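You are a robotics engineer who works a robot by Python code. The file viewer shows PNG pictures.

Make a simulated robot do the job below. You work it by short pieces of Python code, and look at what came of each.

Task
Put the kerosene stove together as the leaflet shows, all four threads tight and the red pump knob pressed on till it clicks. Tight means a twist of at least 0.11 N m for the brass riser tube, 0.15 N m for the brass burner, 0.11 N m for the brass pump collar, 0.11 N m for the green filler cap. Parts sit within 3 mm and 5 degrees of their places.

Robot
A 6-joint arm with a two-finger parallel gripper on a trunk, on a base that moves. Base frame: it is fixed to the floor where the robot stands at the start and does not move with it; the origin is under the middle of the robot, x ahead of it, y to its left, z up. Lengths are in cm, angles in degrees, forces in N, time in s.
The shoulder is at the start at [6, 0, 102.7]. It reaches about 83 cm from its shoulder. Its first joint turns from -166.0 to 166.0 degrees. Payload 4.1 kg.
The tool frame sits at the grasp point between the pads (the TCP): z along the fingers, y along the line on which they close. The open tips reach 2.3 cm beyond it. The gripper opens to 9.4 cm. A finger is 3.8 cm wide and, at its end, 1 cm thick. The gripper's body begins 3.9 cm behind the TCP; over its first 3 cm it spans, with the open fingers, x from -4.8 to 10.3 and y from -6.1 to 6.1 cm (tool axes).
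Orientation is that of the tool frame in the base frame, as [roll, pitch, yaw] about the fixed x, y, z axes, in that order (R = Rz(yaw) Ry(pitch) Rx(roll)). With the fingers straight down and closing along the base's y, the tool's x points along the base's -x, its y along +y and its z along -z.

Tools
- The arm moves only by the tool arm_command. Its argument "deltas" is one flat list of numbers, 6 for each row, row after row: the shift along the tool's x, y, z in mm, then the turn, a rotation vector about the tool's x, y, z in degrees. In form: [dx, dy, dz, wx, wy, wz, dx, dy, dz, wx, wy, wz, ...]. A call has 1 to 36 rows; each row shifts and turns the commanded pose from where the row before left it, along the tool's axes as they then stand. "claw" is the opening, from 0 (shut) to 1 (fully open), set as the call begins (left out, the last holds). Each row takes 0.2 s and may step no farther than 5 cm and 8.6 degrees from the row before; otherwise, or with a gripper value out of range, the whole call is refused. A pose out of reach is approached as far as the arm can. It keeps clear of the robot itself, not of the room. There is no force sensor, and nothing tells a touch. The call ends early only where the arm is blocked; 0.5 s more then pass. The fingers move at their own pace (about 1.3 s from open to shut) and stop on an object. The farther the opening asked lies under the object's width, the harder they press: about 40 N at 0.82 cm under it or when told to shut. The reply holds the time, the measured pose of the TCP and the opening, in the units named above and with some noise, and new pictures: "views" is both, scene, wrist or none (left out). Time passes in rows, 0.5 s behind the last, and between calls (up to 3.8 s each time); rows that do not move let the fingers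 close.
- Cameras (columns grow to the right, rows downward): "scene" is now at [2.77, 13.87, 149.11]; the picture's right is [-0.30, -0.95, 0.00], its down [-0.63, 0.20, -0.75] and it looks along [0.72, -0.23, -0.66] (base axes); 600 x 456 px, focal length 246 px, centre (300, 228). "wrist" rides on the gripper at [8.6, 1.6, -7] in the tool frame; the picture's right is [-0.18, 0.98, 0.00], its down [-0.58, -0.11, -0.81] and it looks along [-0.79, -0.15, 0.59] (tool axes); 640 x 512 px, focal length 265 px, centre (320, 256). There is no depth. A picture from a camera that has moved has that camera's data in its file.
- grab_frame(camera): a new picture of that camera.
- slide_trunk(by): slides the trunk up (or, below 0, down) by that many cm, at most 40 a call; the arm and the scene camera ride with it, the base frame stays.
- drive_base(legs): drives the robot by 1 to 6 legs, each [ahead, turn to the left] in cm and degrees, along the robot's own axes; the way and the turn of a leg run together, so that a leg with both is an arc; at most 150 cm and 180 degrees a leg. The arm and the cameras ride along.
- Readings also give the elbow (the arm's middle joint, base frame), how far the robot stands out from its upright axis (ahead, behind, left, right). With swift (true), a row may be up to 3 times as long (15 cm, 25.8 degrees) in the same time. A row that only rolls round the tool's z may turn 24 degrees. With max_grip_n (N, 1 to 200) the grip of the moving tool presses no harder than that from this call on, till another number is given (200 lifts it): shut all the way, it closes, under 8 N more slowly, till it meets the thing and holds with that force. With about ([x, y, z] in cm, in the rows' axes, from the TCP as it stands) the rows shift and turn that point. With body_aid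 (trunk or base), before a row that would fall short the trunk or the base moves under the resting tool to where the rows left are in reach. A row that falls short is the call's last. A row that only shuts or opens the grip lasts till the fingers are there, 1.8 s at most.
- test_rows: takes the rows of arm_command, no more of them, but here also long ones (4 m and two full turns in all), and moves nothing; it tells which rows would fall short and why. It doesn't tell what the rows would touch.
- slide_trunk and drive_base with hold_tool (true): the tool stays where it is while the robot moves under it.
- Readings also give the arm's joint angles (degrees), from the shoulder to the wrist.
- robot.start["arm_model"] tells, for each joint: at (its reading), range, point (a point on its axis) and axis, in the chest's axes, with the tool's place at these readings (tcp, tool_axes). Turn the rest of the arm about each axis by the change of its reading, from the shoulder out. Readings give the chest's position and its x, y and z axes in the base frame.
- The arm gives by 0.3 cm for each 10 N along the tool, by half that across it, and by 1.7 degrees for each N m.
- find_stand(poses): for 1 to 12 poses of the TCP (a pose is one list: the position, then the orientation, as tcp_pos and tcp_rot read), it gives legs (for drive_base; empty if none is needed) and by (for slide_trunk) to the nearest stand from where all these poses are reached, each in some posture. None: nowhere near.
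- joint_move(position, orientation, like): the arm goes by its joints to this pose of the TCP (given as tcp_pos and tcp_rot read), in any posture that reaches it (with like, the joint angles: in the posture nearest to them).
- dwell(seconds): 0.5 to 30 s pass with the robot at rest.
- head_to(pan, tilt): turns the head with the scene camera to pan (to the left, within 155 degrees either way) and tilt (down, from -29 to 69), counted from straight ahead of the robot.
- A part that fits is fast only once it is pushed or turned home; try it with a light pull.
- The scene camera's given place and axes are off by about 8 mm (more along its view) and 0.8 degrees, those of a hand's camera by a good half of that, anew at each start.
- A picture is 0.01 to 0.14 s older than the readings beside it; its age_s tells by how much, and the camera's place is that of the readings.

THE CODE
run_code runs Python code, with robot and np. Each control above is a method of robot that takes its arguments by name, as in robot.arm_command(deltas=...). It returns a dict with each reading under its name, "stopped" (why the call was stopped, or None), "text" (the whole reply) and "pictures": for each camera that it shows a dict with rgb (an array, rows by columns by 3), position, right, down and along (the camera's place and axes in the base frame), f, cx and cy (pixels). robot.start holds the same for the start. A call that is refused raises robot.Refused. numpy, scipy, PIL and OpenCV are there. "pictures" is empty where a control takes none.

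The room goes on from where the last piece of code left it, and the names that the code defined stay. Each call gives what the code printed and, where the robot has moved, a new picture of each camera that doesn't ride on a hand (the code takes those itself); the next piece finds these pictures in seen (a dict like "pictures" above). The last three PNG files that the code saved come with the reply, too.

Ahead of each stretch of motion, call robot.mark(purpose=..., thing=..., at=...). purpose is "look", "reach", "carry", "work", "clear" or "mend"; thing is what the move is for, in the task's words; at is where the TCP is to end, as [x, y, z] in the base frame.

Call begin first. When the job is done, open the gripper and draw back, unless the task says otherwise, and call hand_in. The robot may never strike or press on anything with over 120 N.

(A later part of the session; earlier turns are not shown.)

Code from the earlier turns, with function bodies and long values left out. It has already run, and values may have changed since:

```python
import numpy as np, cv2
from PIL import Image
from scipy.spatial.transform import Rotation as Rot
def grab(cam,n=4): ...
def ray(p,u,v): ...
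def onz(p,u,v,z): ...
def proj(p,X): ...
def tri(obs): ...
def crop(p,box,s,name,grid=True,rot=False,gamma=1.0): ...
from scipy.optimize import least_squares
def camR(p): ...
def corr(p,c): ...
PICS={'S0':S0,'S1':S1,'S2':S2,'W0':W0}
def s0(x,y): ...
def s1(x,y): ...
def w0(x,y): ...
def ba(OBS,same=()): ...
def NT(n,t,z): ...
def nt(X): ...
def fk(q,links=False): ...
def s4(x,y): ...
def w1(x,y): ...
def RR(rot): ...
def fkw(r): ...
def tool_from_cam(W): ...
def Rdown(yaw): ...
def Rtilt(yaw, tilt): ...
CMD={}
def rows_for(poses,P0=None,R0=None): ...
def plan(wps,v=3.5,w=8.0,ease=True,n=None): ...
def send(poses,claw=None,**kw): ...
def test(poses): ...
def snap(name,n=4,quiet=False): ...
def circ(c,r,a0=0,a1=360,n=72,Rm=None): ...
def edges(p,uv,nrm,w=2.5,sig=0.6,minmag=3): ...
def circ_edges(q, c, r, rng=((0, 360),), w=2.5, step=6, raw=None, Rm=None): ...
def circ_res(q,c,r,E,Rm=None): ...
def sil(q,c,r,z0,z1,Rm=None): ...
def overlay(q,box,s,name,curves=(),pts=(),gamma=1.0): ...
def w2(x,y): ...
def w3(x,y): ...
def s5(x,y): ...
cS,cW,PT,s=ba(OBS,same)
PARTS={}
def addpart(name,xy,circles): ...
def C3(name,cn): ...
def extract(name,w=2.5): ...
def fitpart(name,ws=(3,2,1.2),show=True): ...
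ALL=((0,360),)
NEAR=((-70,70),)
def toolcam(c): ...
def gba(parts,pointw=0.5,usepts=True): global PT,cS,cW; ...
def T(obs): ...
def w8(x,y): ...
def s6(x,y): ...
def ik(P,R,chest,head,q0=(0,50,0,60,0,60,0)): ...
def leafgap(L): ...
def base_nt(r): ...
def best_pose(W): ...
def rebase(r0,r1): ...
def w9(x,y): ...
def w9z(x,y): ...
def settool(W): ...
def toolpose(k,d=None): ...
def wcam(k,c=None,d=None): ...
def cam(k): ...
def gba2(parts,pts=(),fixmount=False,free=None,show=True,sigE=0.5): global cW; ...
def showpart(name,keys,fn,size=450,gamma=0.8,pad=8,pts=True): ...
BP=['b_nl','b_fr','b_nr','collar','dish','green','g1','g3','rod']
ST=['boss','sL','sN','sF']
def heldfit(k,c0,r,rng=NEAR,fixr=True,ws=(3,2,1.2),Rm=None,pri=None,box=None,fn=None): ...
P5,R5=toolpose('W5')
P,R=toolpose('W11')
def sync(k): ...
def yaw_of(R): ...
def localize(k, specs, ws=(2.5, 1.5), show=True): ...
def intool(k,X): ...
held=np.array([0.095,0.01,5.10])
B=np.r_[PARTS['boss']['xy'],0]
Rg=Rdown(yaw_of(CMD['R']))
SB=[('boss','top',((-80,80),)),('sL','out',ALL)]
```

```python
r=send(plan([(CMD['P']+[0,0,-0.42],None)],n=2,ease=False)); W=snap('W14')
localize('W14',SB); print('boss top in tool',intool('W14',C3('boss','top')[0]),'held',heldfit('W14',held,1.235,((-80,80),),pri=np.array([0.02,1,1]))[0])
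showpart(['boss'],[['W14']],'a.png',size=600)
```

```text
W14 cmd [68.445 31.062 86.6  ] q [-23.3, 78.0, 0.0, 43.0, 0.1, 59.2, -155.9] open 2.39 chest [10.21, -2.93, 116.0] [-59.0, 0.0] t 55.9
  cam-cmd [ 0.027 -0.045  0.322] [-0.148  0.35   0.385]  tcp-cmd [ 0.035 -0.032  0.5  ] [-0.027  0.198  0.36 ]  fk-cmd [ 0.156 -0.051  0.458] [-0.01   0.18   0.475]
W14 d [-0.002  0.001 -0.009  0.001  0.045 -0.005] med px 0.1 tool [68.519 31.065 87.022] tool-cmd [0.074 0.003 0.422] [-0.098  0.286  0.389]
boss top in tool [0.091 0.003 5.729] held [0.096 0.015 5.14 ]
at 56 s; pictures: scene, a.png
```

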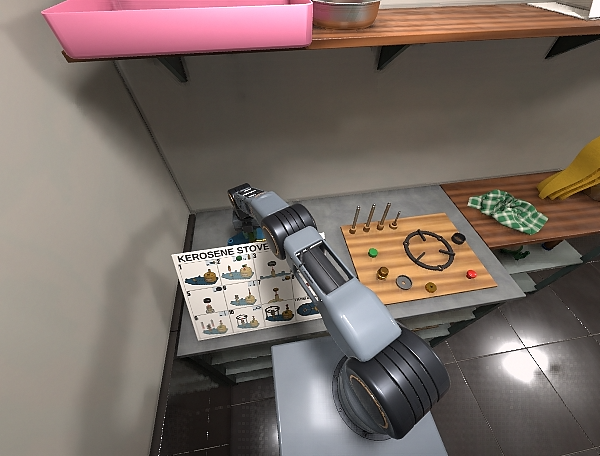

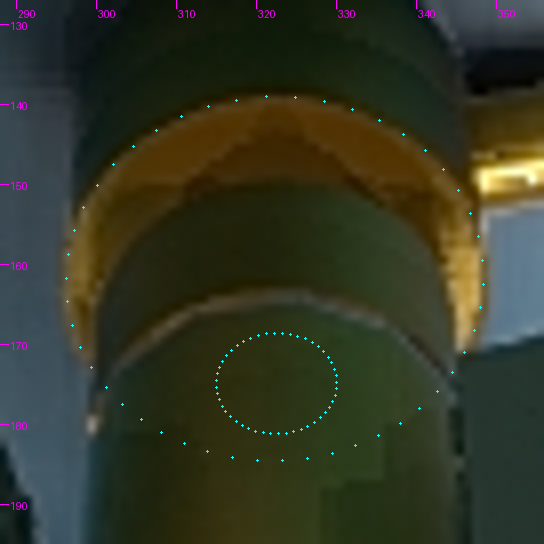

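```python
def screw(ang,dz,ax,step=8.4,dz0=0,**kw):
    # clockwise seen from above; ax = the part's axis in the tool frame
    ax=np.array([ax[0],ax[1],0.]); P0,R0=CMD['P'].copy(),CMD['R'].copy(); A=P0+R0@ax
    n=int(np.ceil(abs(ang)/step)); poses=[]
    for i in range(1,n+1):
        R=R0@Rot.from_rotvec([0,0,np.radians(ang*i/n)]).as_matrix()
        poses.append((A-R@ax+[0,0,-dz*i/n+dz0*min(1,i/2)],R))
    return send(poses,**kw)
r=screw(160,0.13,held,dz0=0.2,max_grip_n=18); W=snap('W15')
SB2=[('boss','top',((-80,80),)),('sL','out',ALL),('sF','out',ALL),('sN','out',ALL)]
crop(W,(0,0,640,330),2,'b.png',gamma=0.7)
showpart(['boss'],[['W15']],'a.png',size=600)
```

```text
W15 cmd [68.63 31.1  86.67] q [-23.2, 77.9, 0.0, 43.3, 0.0, 58.6, 4.3] open 2.39 chest [10.19, -2.92, 115.99] [-59.0, 0.0] t 60.3
  cam-cmd [-0.162  0.062  0.289] [ 0.095 -0.234  0.391]  tcp-cmd [ 0.05 -0.08  0.31] [ 0.228 -0.219  0.46 ]  fk-cmd [ 0.066 -0.122  0.333] [ 0.122 -0.217  0.261]
at 60 s; pictures: scene, b.png, a.png
```

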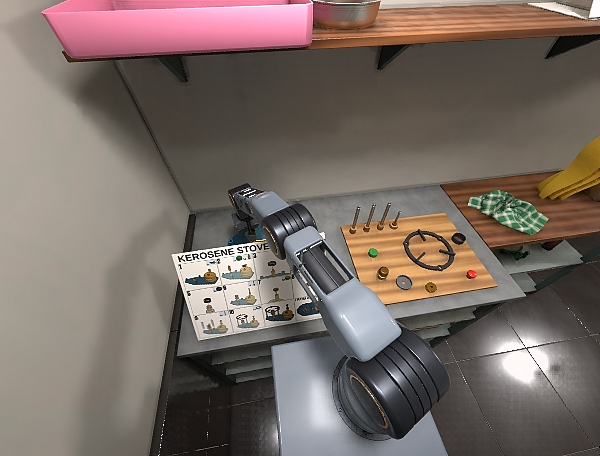

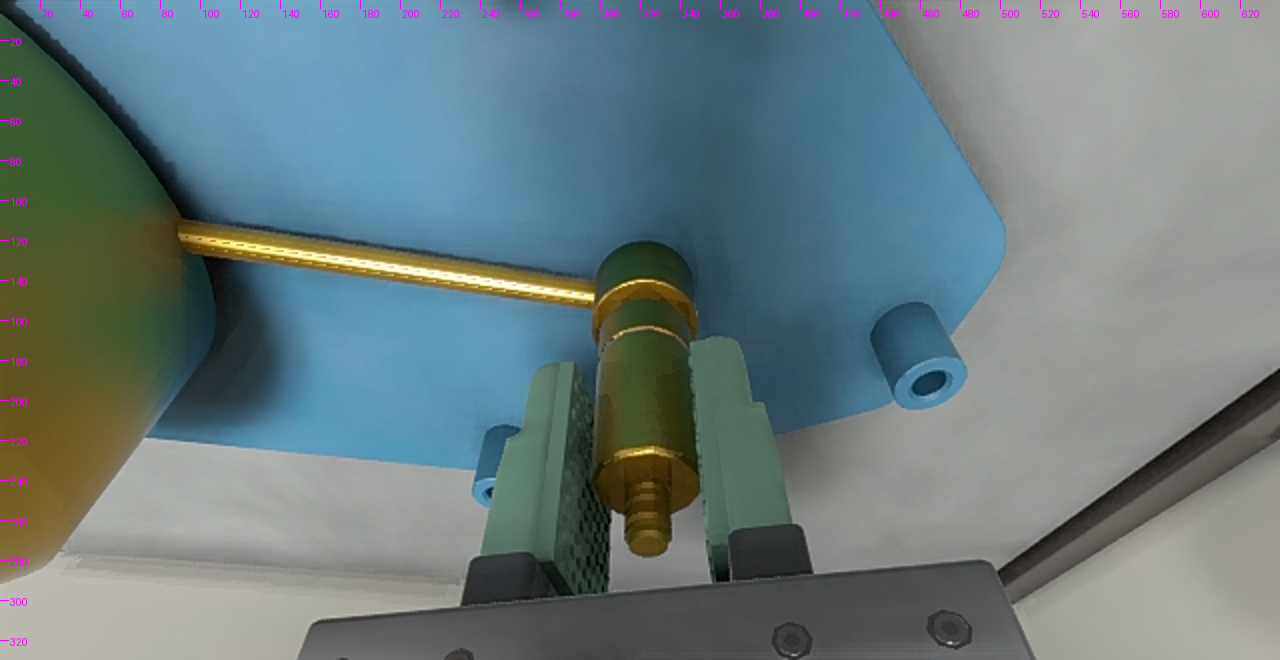

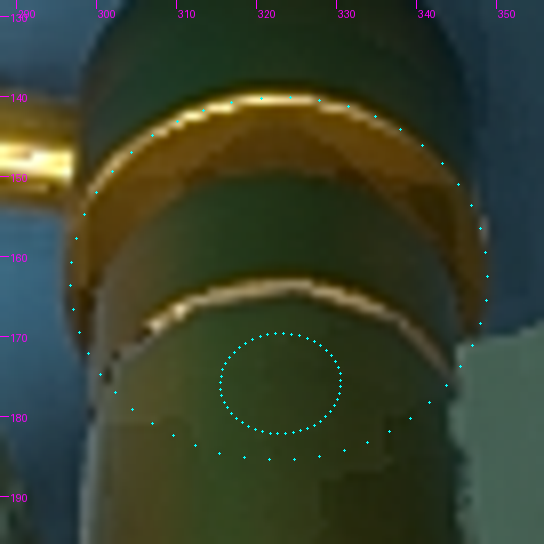

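```python
r=screw(164,0.0,held); W=snap('W16')
for k in('W15','W16'):
    localize(k,[('boss','top',((-80,80),))]+([('sL','out',ALL)] if k=='W15' else [('sN','out',ALL)]))
    print('boss top in tool',intool(k,C3('boss','top')[0]),'held',heldfit(k,held,1.235,((-80,80),),pri=np.array([0.02,1,1]))[0])
crop(W,(0,0,640,330),2,'b.png',gamma=0.7)
def strip(keys,box,s,fn,gamma=0.7):
    ims=[crop(PICS[k],box,s,'/tmp/t.bmp',gamma=gamma) for k in keys]
    im=Image.new('RGB',(sum(i.width for i in ims),ims[0].height)); x=0
    for i in ims: im.paste(i,(x,0)); x+=i.width
    im.save(fn)
strip(['W14','W15','W16'],(288,115,358,195),7,'a.png')
```

```text
W16 cmd [68.465 31.007 86.67 ] q [-23.2, 77.5, 0.0, 44.3, 0.1, 57.9, 168.1] open 2.39 chest [10.24, -2.91, 115.99] [-59.0, 0.0] t 64.6
  cam-cmd [-0.108  0.139  0.183] [ 0.292 -0.253  0.378]  tcp-cmd [-0.175 -0.037  0.16 ] [ 0.276 -0.289  0.36 ]  fk-cmd [ 0.142 -0.099  0.203] [ 0.236 -0.235  0.391]
W15 d [-0.021 -0.004  0.038  0.012  0.045 -0.038] med px 0.19 tool [68.627 31.098 86.943] tool-cmd [-0.003 -0.002  0.273] [ 0.106 -0.232  0.417]
boss top in tool [ 0.081 -0.007  5.651] held [0.097 0.009 5.151]
W16 d [-0.002  0.    -0.006  0.075 -0.001 -0.026] med px 0.4 tool [68.493 31.006 86.826] tool-cmd [ 0.028 -0.     0.156] [ 0.275 -0.256  0.371]
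boss top in tool [0.068 0.021 5.535] held [0.095 0.017 5.071]
at 65 s; pictures: scene, b.png, a.png
```

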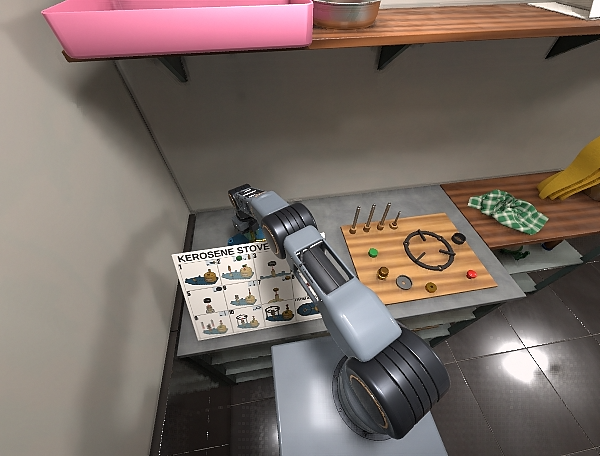

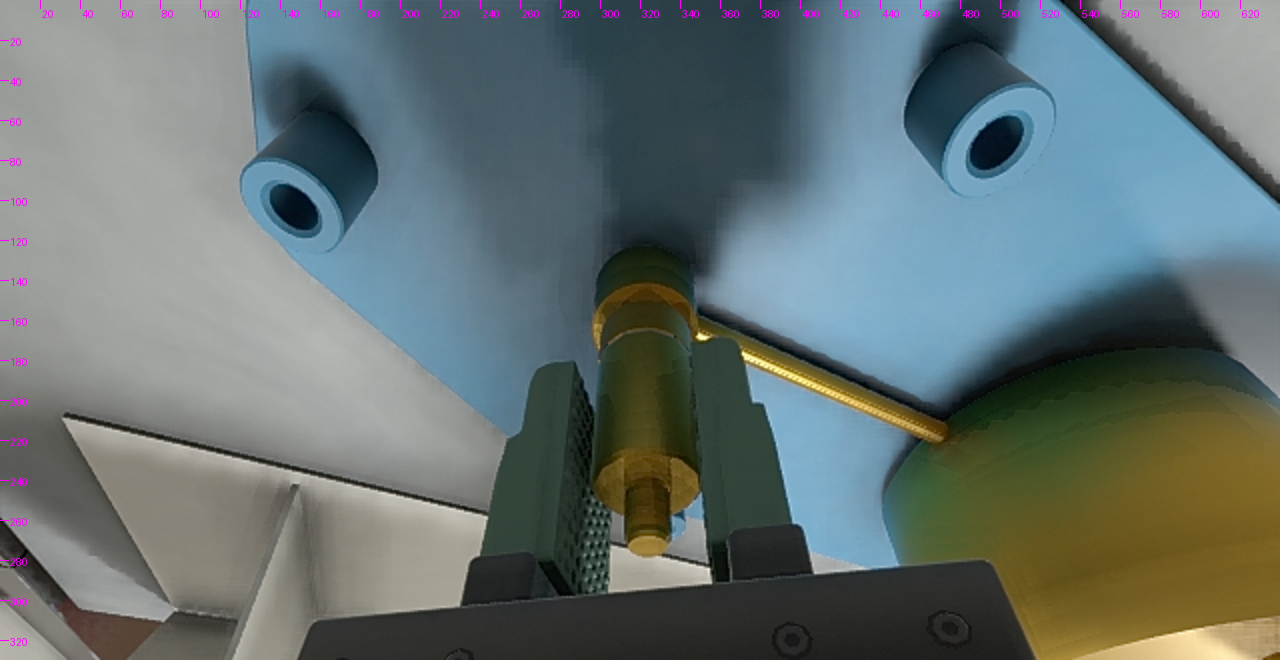

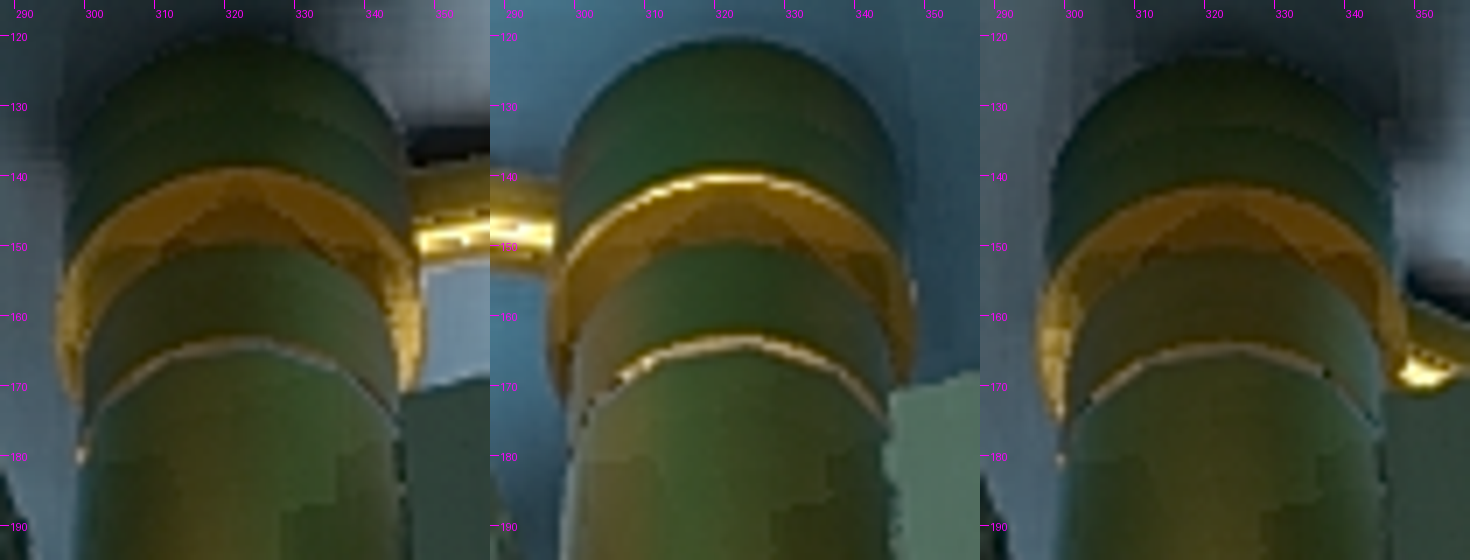

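```python
def rollposes(ang,step=22):
    n=int(np.ceil(abs(ang)/step))+1; wt=np.ones(n); wt[0]=wt[-1]=0.5; a=np.cumsum(wt)/wt.sum()*ang
    return [(CMD['P'].copy(),CMD['R']@Rot.from_rotvec([0,0,np.radians(x)]).as_matrix()) for x in a]
def still(n=1): return [(CMD['P'].copy(),CMD['R'].copy())]*n
def unwind(ang,claw,newP=None):
    ps=still()+rollposes(-ang,23.5)
    if newP is not None: ps.append((np.array(newP,float),ps[-1][1]))
    return send(ps,claw=claw)
def gripturn(ang,F,dz=0.08,step=17):
    ps=still()+[(CMD['P']+[0,0,-dz],CMD['R'].copy())]
    P0=CMD['P'].copy(); CMD['P']=ps[-1][0]; ps+=rollposes(ang,step); CMD['P']=P0
    return send(ps,claw=0,max_grip_n=F)
def lag(W):
    Pc,Rc=tool_from_cam(W); return Rot.from_matrix(Rc@W['cmd'][1].T).as_rotvec(degrees=True)[2]
r=unwind(330,0.42,B+[-0.03,0,86.8]); W=snap('W17')
localize('W17',[('boss','top',((-80,80),)),('sL','out',ALL)]); print('boss top in tool',intool('W17',C3('boss','top')[0]))
crop(W,(0,0,640,330),2,'b.png',gamma=0.7)
strip(['W16','W17'],(280,115,366,295),5,'a.png')
```

```text
W17 cmd [68.551 31.065 86.8  ] q [-23.2, 78.2, 0.0, 43.2, 0.1, 58.4, -161.7] open 3.88 chest [10.19, -2.91, 115.98] [-59.0, 0.0] t 69.1
  cam-cmd [-0.041  0.204 -0.151] [ 0.187 -0.13   0.128]  tcp-cmd [ 0.089  0.035 -0.11 ] [ 0.121 -0.074  0.26 ]  fk-cmd [ 0.083 -0.108 -0.142] [ 0.167 -0.122  0.192]
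W17 d [-0.001 -0.001 -0.004  0.038  0.017 -0.025] med px 0.1 tool [68.632 31.126 86.641] tool-cmd [ 0.081  0.061 -0.159] [ 0.169 -0.118  0.163]
boss top in tool [-0.079  0.06   5.349]
at 69 s; pictures: scene, b.png, a.png
```

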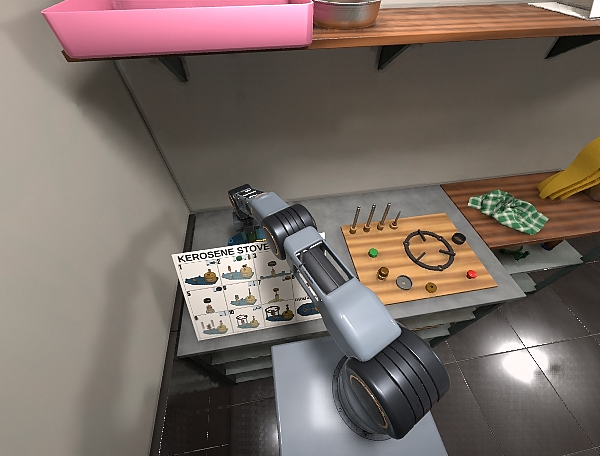

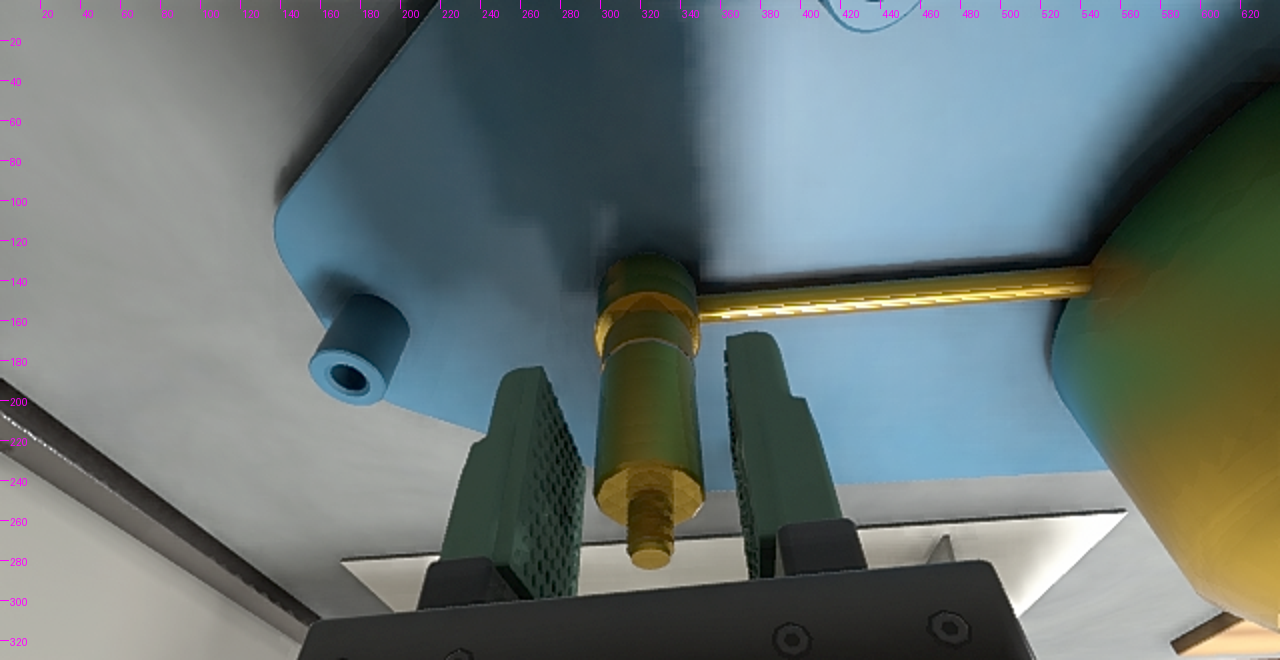

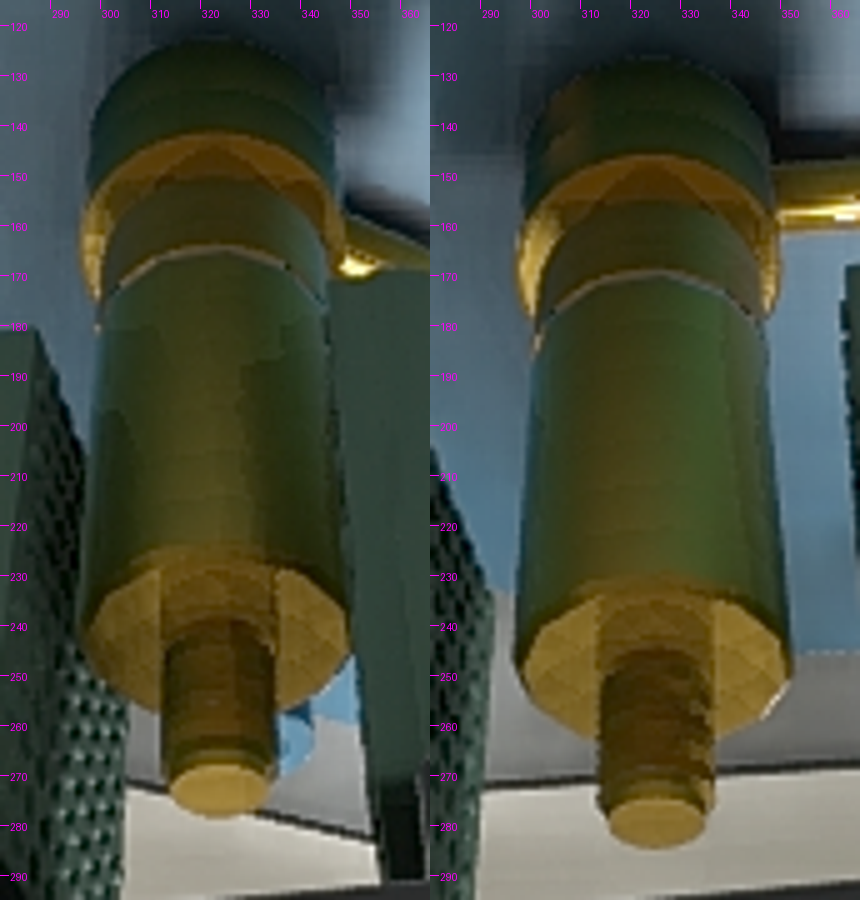

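```python
def gripturn(ang,F,dP=(0,0,0),step=17):
    P0=CMD['P'].copy(); ps=[(P0+dP,CMD['R'].copy())]*2 if np.any(dP) else still()
    if np.any(dP): ps=ps+ps[:1]
    CMD['P']=ps[-1][0]; ps=ps+rollposes(ang,step); CMD['P']=P0
    return send(ps,claw=0,max_grip_n=F)
r=gripturn(330,13,(-0.05,-0.05,0)); W=snap('W18'); print('lag',lag(W))
def gapcheck(k,sp):
    localize(k,[('boss','top',((-80,80),))]+sp); b=intool(k,C3('boss','top')[0])
    h=heldfit(k,[b[0],b[1],b[2]-GAP],1.235,((-80,80),),pri=np.array([0.005,0.02,1]))[0]; print('boss',b,'riser',h,'gap',b[2]-h[2])
GAP=0.3; gapcheck('W18',[('sL','out',ALL),('sF','out',ALL)])
GAP=0.45; gapcheck('W17',[('sL','out',ALL)]); gapcheck('W16',[('sL','out',ALL),('sF','out',ALL)])
strip(['W16','W17','W18'],(280,115,366,295),5,'a.png')
```

```text
W18 cmd [68.501 31.015 86.8  ] q [-23.3, 78.4, 0.0, 43.0, 0.0, 58.5, 168.5] open 2.4 chest [10.23, -2.91, 115.98] [-59.0, 0.0] t 76.0
  cam-cmd [-0.038  0.25  -0.449] [0.011 0.015 0.115]  tcp-cmd [ 0.139 -0.005 -0.22 ] [-0.004 -0.141  0.06 ]  fk-cmd [ 0.105 -0.016 -0.276] [ 0.038 -0.059  0.133]
lag 0.11491115759095952
W18 d [0.007 0.011 0.027 0.051 0.042 0.   ] med px 0.19 tool [68.621 31.134 86.485] tool-cmd [ 0.12   0.119 -0.315] [ 0.021 -0.021  0.134]
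boss [-0.079  0.022  5.193] riser [-0.079  0.007  4.948] gap 0.2449289800808483
W17 d [-0.002 -0.001 -0.007  0.039  0.017 -0.023] med px 0.12 tool [68.633 31.125 86.643] tool-cmd [ 0.082  0.06  -0.157] [ 0.168 -0.118  0.161]
boss [-0.08   0.059  5.35 ] riser [-0.08   0.059  4.924] gap 0.426877634802616
W16 d [-0.     0.007  0.046  0.122  0.023  0.014] med px 0.19 tool [68.54  31.031 86.866] tool-cmd [0.075 0.024 0.196] [ 0.277 -0.249  0.423]
boss [0.017 0.006 5.575] riser [0.017 0.005 5.207] gap 0.3675112405056762
at 76 s; pictures: scene, a.png
```

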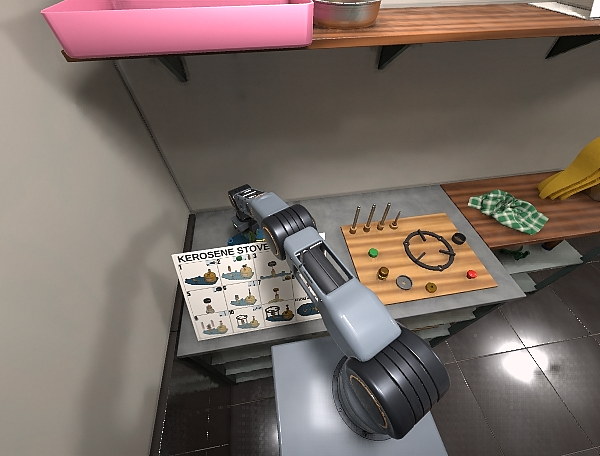

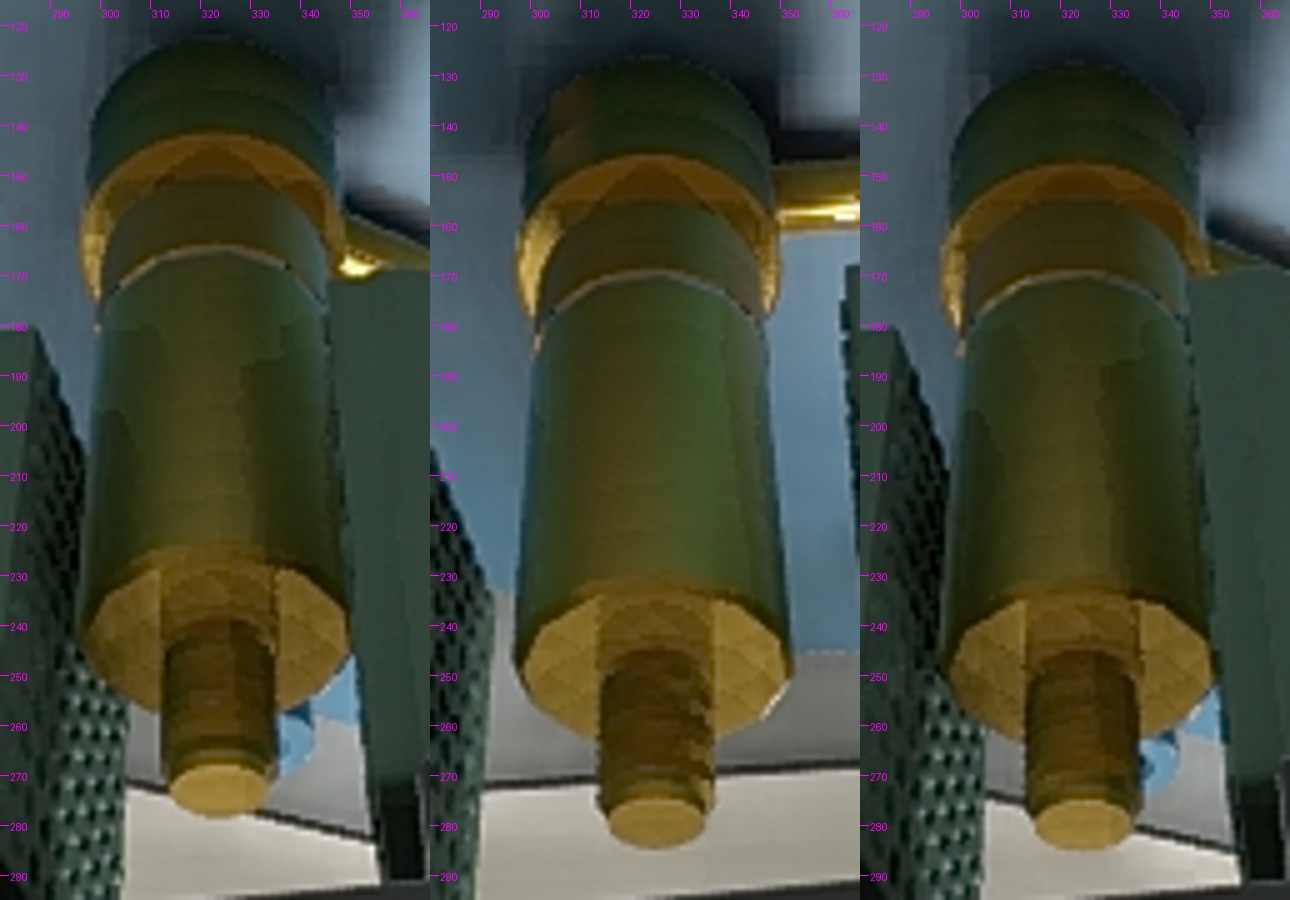

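```python
r=unwind(330,0.42,CMD['P']+[-0.03,-0.03,-0.05])
r=gripturn(330,13); W=snap('W19'); print('lag',lag(W))
GAP=0.07; gapcheck('W19',[('sL','out',ALL),('sF','out',ALL)])
strip(['W17','W18','W19'],(280,115,366,295),5,'a.png')
```

```text
W19 cmd [68.471 30.985 86.75 ] q [-23.2, 77.9, 0.0, 44.1, 0.1, 57.8, 168.2] open 2.39 chest [10.24, -2.89, 115.98] [-59.0, 0.0] t 88.5
  cam-cmd [-0.151  0.145 -0.46 ] [ 0.19  -0.035  0.245]  tcp-cmd [-0.021 -0.045 -0.37 ] [ 0.21  -0.075  0.36 ]  fk-cmd [ 0.053 -0.11  -0.299] [ 0.144 -0.087  0.291]
lag 0.24504690539956114
W19 d [-0.008 -0.012 -0.056  0.095  0.062  0.036] med px 0.23 tool [68.527 31.044 86.409] tool-cmd [ 0.056  0.059 -0.341] [ 0.177 -0.066  0.222]
boss [0.038 0.03  5.117] riser [ 0.038 -0.01   5.106] gap 0.011183749579827484
at 89 s; pictures: scene, a.png
```

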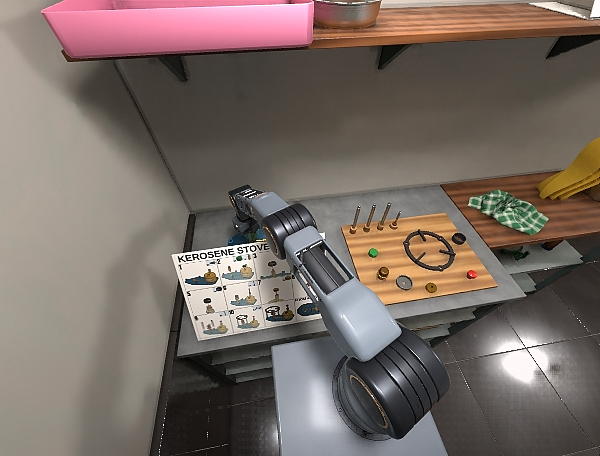

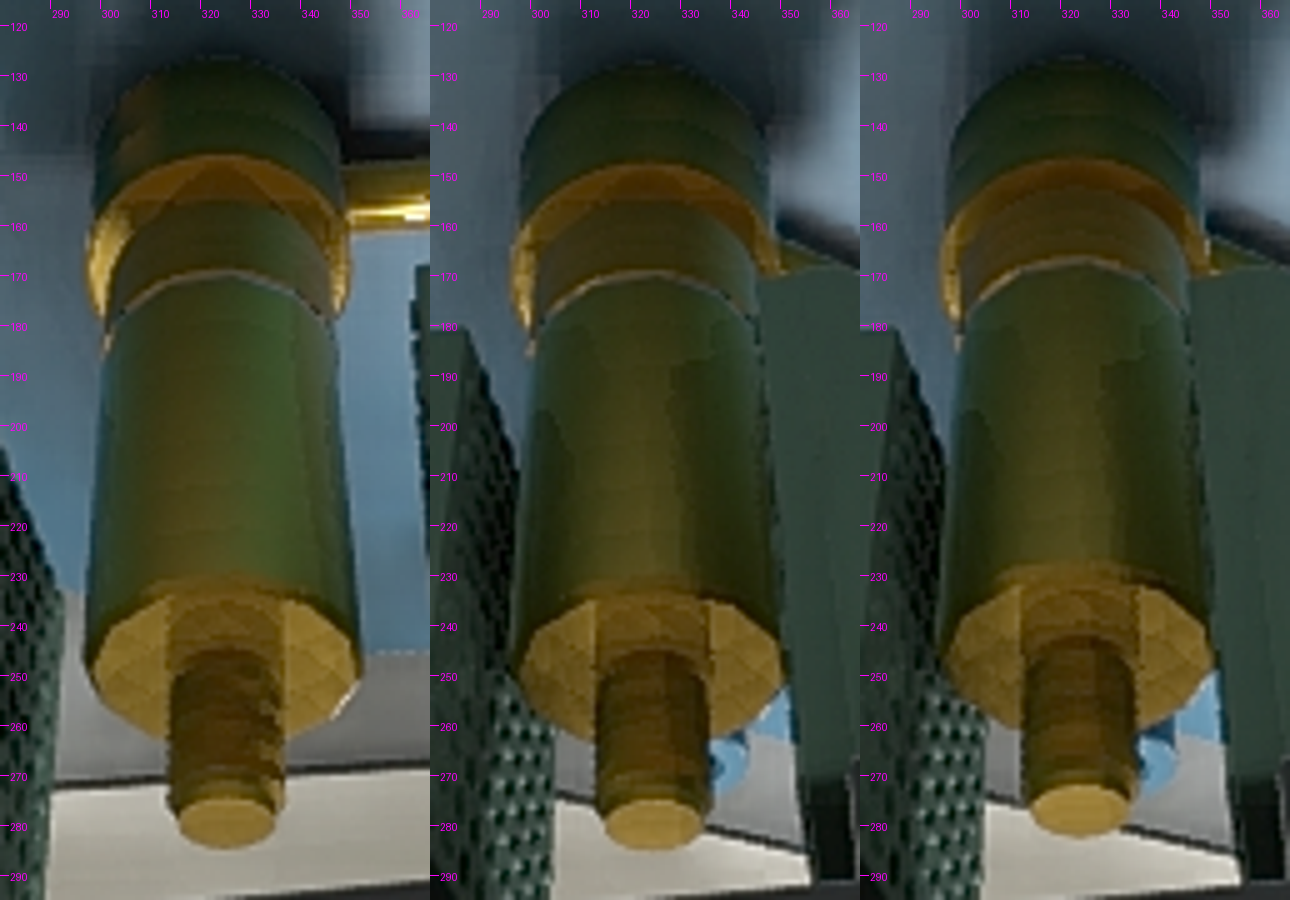

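```python
r=unwind(210,0.42,CMD['P']+[0.0,0.0,0.0])
r=gripturn(110,13,step=14); W=snap('W20'); print('lag',lag(W))
strip(['W19','W20'],(285,140,362,290),8,'a.png')
```

```text
W20 cmd [68.471 30.985 86.75 ] q [-23.2, 78.2, 0.0, 43.3, 0.0, 58.4, 68.1] open 2.47 chest [10.11, -2.91, 116.12] [-59.0, 0.0] t 96.5
  cam-cmd [-0.008  0.057 -0.203] [ 0.173 -0.062  0.383]  tcp-cmd [ 0.069 -0.065 -0.16 ] [ 0.022 -0.14   0.46 ]  fk-cmd [ 0.052 -0.085 -0.005] [ 0.042 -0.082  0.438]
lag 0.3830051068319433
at 97 s; pictures: scene, a.png
```

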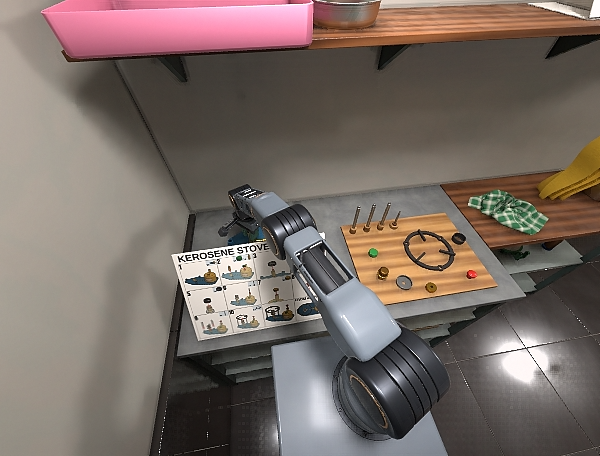

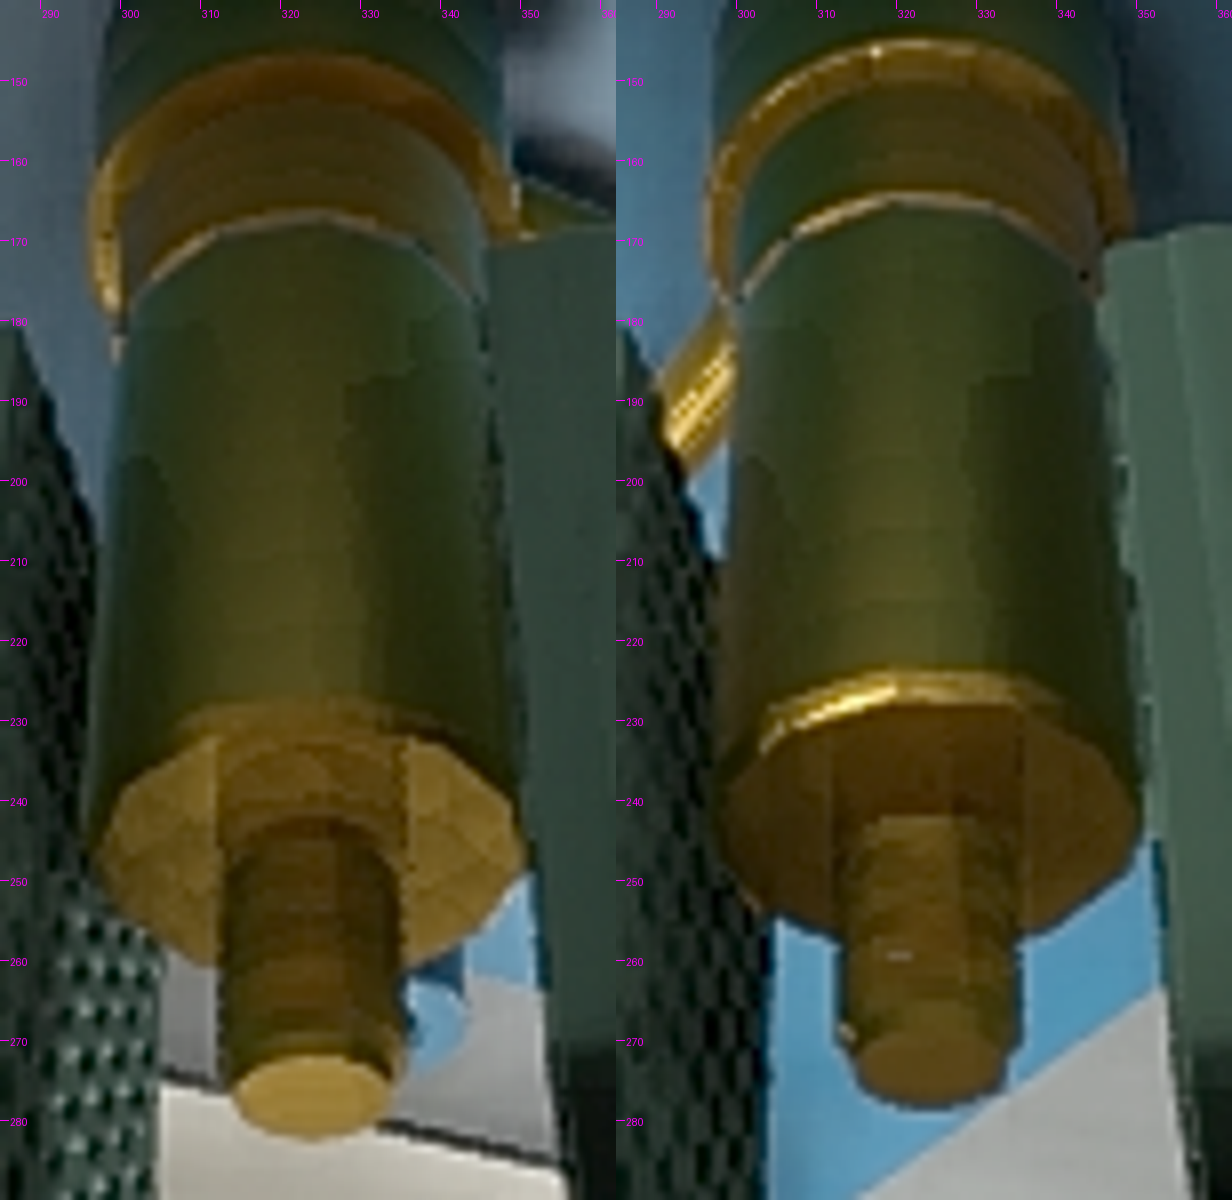

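```python
r=gripturn(28,22,step=7); W=snap('W21'); print('lag',lag(W))
GAP=0.0; gapcheck('W20',[('sF','out',ALL),('sN','out',ALL)]); gapcheck('W21',[('sF','out',ALL),('sN','out',ALL)])
strip(['W20','W21'],(285,140,362,290),8,'a.png'); crop(W,(0,0,640,330),2,'b.png',gamma=0.7)
```

```text
W21 cmd [68.471 30.985 86.75 ] q [-23.3, 78.3, 0.0, 43.2, 0.2, 58.5, 95.9] open 2.48 chest [10.11, -2.91, 116.11] [-59.0, 0.0] t 98.2
  cam-cmd [ 0.008  0.154 -0.207] [0.108 0.018 0.631]  tcp-cmd [ 0.109  0.135 -0.1  ] [-0.044  0.09   0.56 ]  fk-cmd [-0.06  0.05 -0.07] [0.134 0.092 0.645]
lag 0.6307362846022164
W20 d [0.001 0.005 0.001 0.014 0.089 0.055] med px 0.33 tool [68.523 31.042 86.682] tool-cmd [ 0.052  0.058 -0.068] [ 0.117 -0.076  0.411]
boss [-0.034  0.039  5.391] riser [-0.034  0.046  5.796] gap -0.4054650664818853
W21 d [ 0.002  0.017 -0.01   0.022  0.014 -0.045] med px 0.3 tool [68.512 31.112 86.579] tool-cmd [ 0.041  0.127 -0.171] [0.085 0.065 0.609]
boss [-0.082  0.043  5.287] riser [-0.082  0.014  5.203] gap 0.08412358388361163
at 98 s; pictures: scene, a.png, b.png
```

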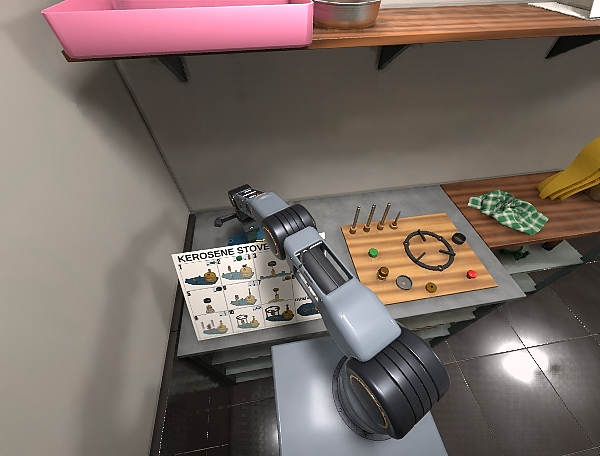

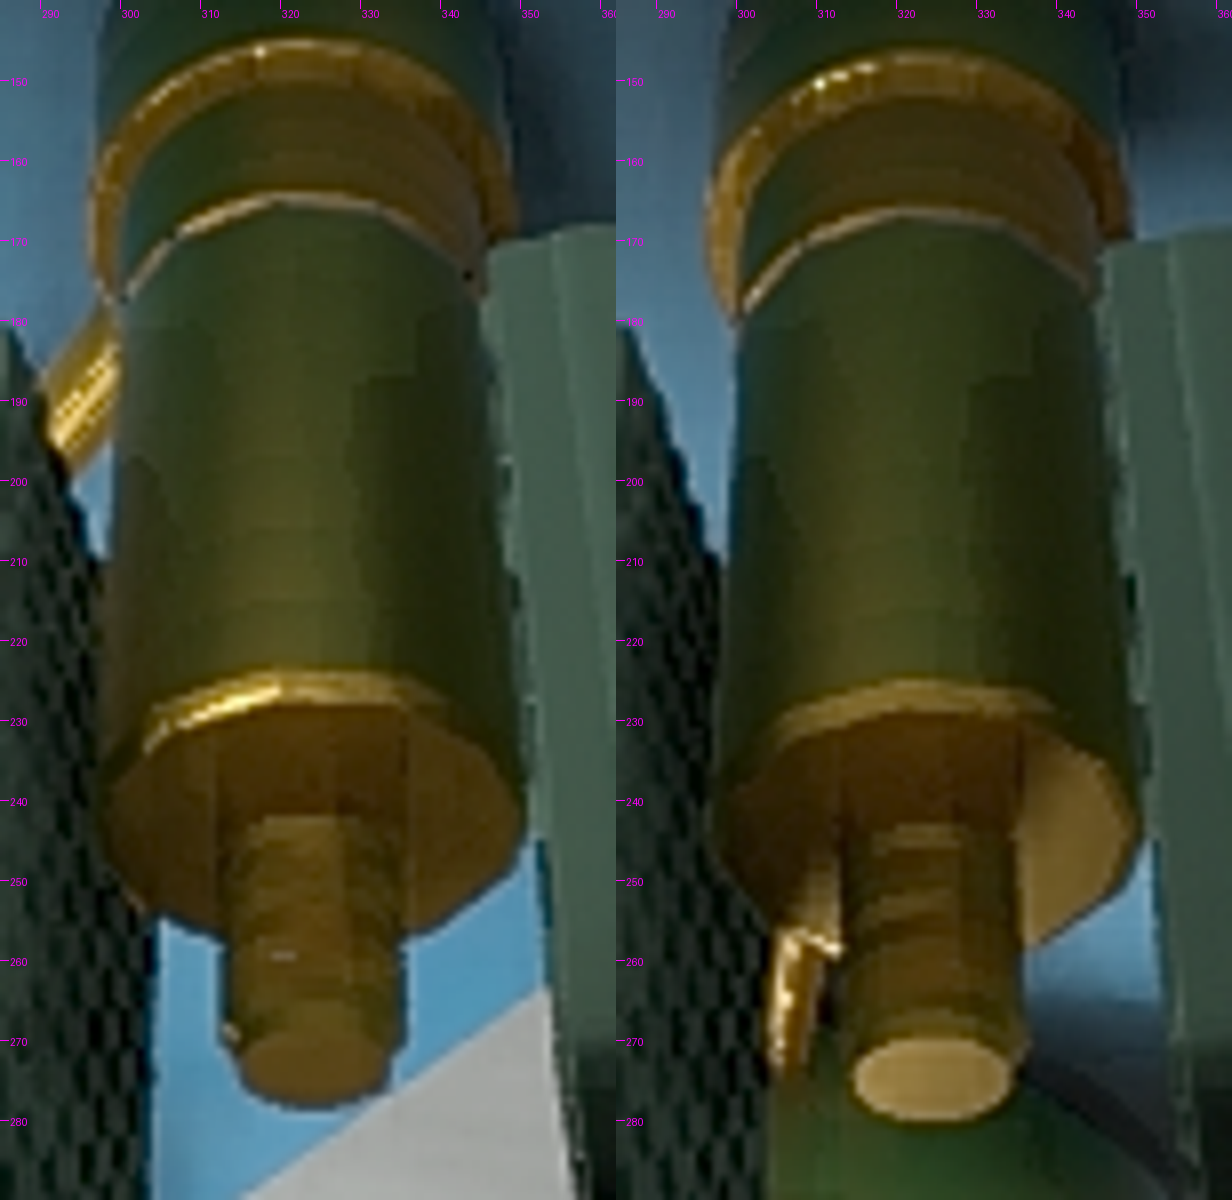

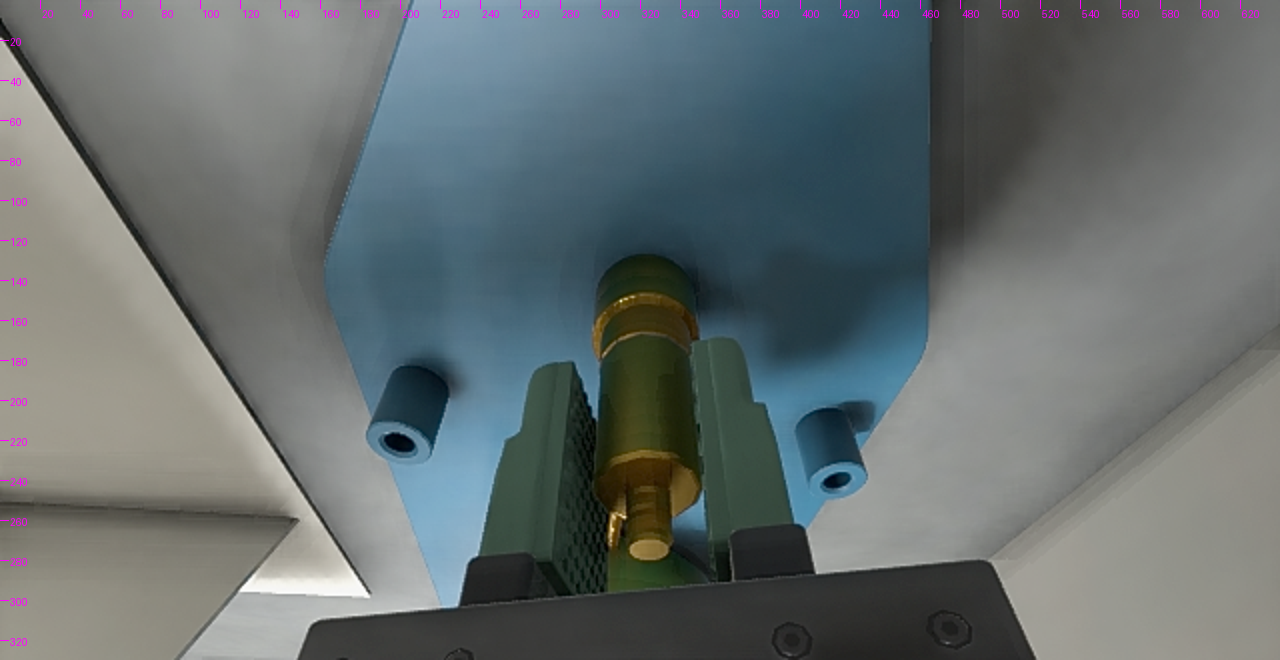

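```python
robot.mark(purpose='clear',thing='brass riser tube',at=list(B+[0,0,96]))
r=send(still()+plan([(CMD['P']+[0,0,4.5],None)],v=2.5,ease=False),claw=0.5,max_grip_n=30)
W=snap('W22')
G=PT['green'].copy(); print(G)
robot.mark(purpose='reach',thing='green filler cap',at=[G[0],G[1],82])
ps=plan([(NT(72,17,99),Rdown(128)),(NT(69,0,102),Rdown(165)),(NT(61,-20,100),Rdown(205)),(np.r_[G[:2],89],Rdown(222))],v=4.2); test(ps)
r=send(ps,claw=0.55); W=snap('W23')
crop(W,(0,0,640,330),2,'a.png')
```

```text
W22 cmd [68.471 30.985 91.25 ] q [-23.3, 72.3, 0.0, 46.9, 0.2, 60.7, 96.5] open 4.65 chest [10.13, -2.9, 116.11] [-59.0, 0.0] t 99.9
  cam-cmd [ 0.084  0.238 -0.236] [0.088 0.073 0.039]  tcp-cmd [ 0.069  0.175 -0.21 ] [ 0.047  0.133 -0.04 ]  fk-cmd [ 0.067  0.122 -0.086] [0.189 0.019 0.046]
[ 62.236 -16.258  80.778]
every row is in reach
W23 cmd [ 62.236 -16.258  89.   ] q [25.9, 52.1, 0.0, 94.4, 0.4, 33.4, -59.7] open 5.16 chest [10.11, -2.91, 116.12] [-59.0, 0.0] t 103.8
  cam-cmd [ 0.274  0.355 -0.436] [ 0.223 -0.272  0.296]  tcp-cmd [ 0.284  0.168 -0.42 ] [ 0.342 -0.23   0.2  ]  fk-cmd [ 0.19   0.14  -0.351] [ 0.175 -0.156  0.353]
at 104 s; pictures: scene, a.png
```

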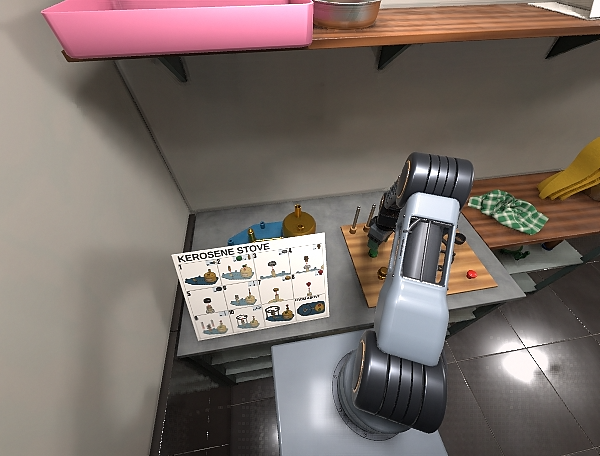

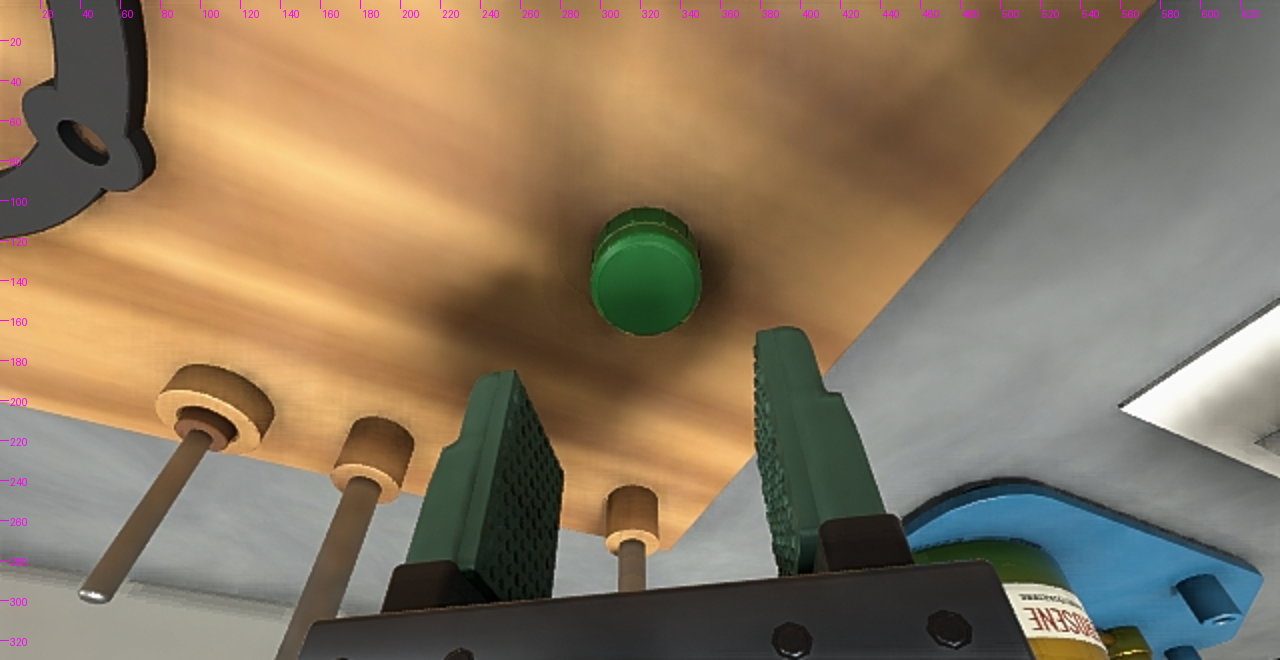

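```python
ZB=79.27
addpart('green',G,{'top':[80.75,1.7],'bot':[ZB,1.7]})
PARTS['green']['spec']=[(k,'top',((100,260),)) for k in('W2','W8','W9','W23')]+[(k,'bot',((-75,75),)) for k in('W2','W8','W9','W23')]
fitpart('green',ws=(4,2.5,1.5)); showpart('green',['W8','W9','W23'],'a.png',size=500)
```

```text
green [ 62.518 -15.981] {'top': [80.735, 1.687], 'bot': [79.261, 1.706]} med px 0.176
at 104 s; pictures: a.png
```

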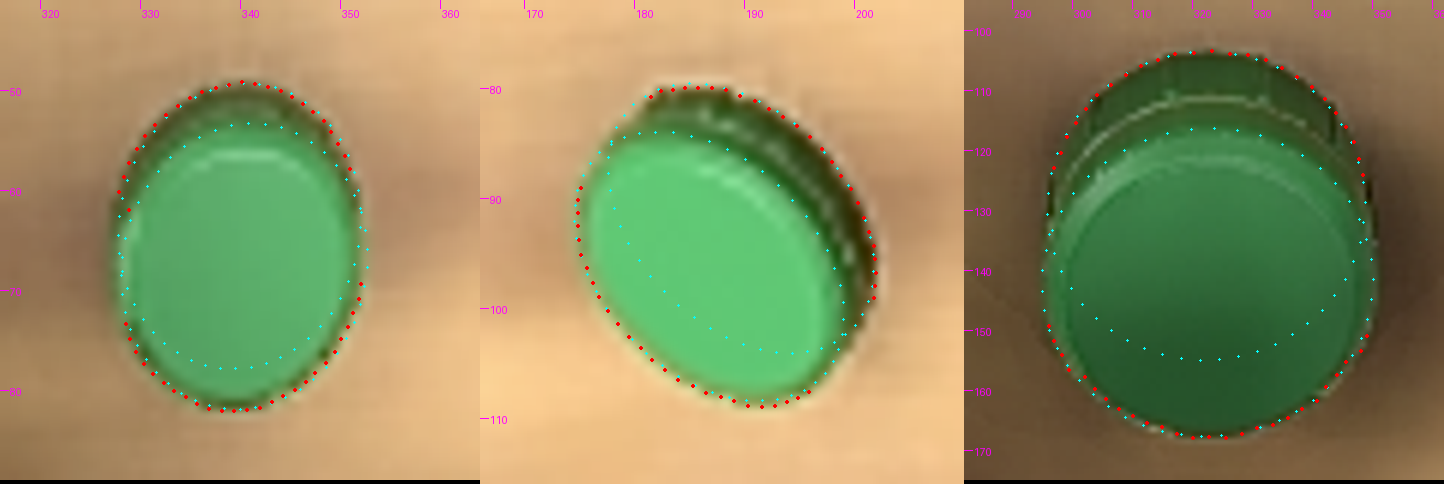

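```python
sync('W23'); Gc=np.r_[PARTS['green']['xy'],0]; Rg=Rdown(yaw_of(CMD['R']))
r=send(plan([(Gc+[0,0,81.9],Rg)],v=2.2)); W=snap('W24')
localize('W24',[('green','top',((100,260),)),('green','bot',((-75,75),))]); print(intool('W24',C3('green','bot')[0]))
showpart('green',['W24'],'a.png',size=600,pad=40)
```

```text
W24 cmd [ 62.518 -15.981  81.9  ] q [26.0, 61.9, 0.0, 89.1, 0.1, 29.4, -59.5] open 5.16 chest [10.12, -2.92, 116.12] [-59.0, 0.0] t 105.3
  cam-cmd [ 0.047 -0.08   0.142] [ 0.176  0.321 -0.092]  tcp-cmd [ 0.042 -0.299  0.14 ] [0.148 0.135 0.012]  fk-cmd [-0.012 -0.309  0.323] [0.165 0.373 0.011]
W24 d [-0.001  0.001 -0.     0.068  0.019  0.015] med px 0.19 tool [ 62.612 -16.192  82.117] tool-cmd [ 0.094 -0.211  0.217] [ 0.167  0.295 -0.051]
[-0.077  0.203  2.858]
at 105 s; pictures: scene, a.png
```

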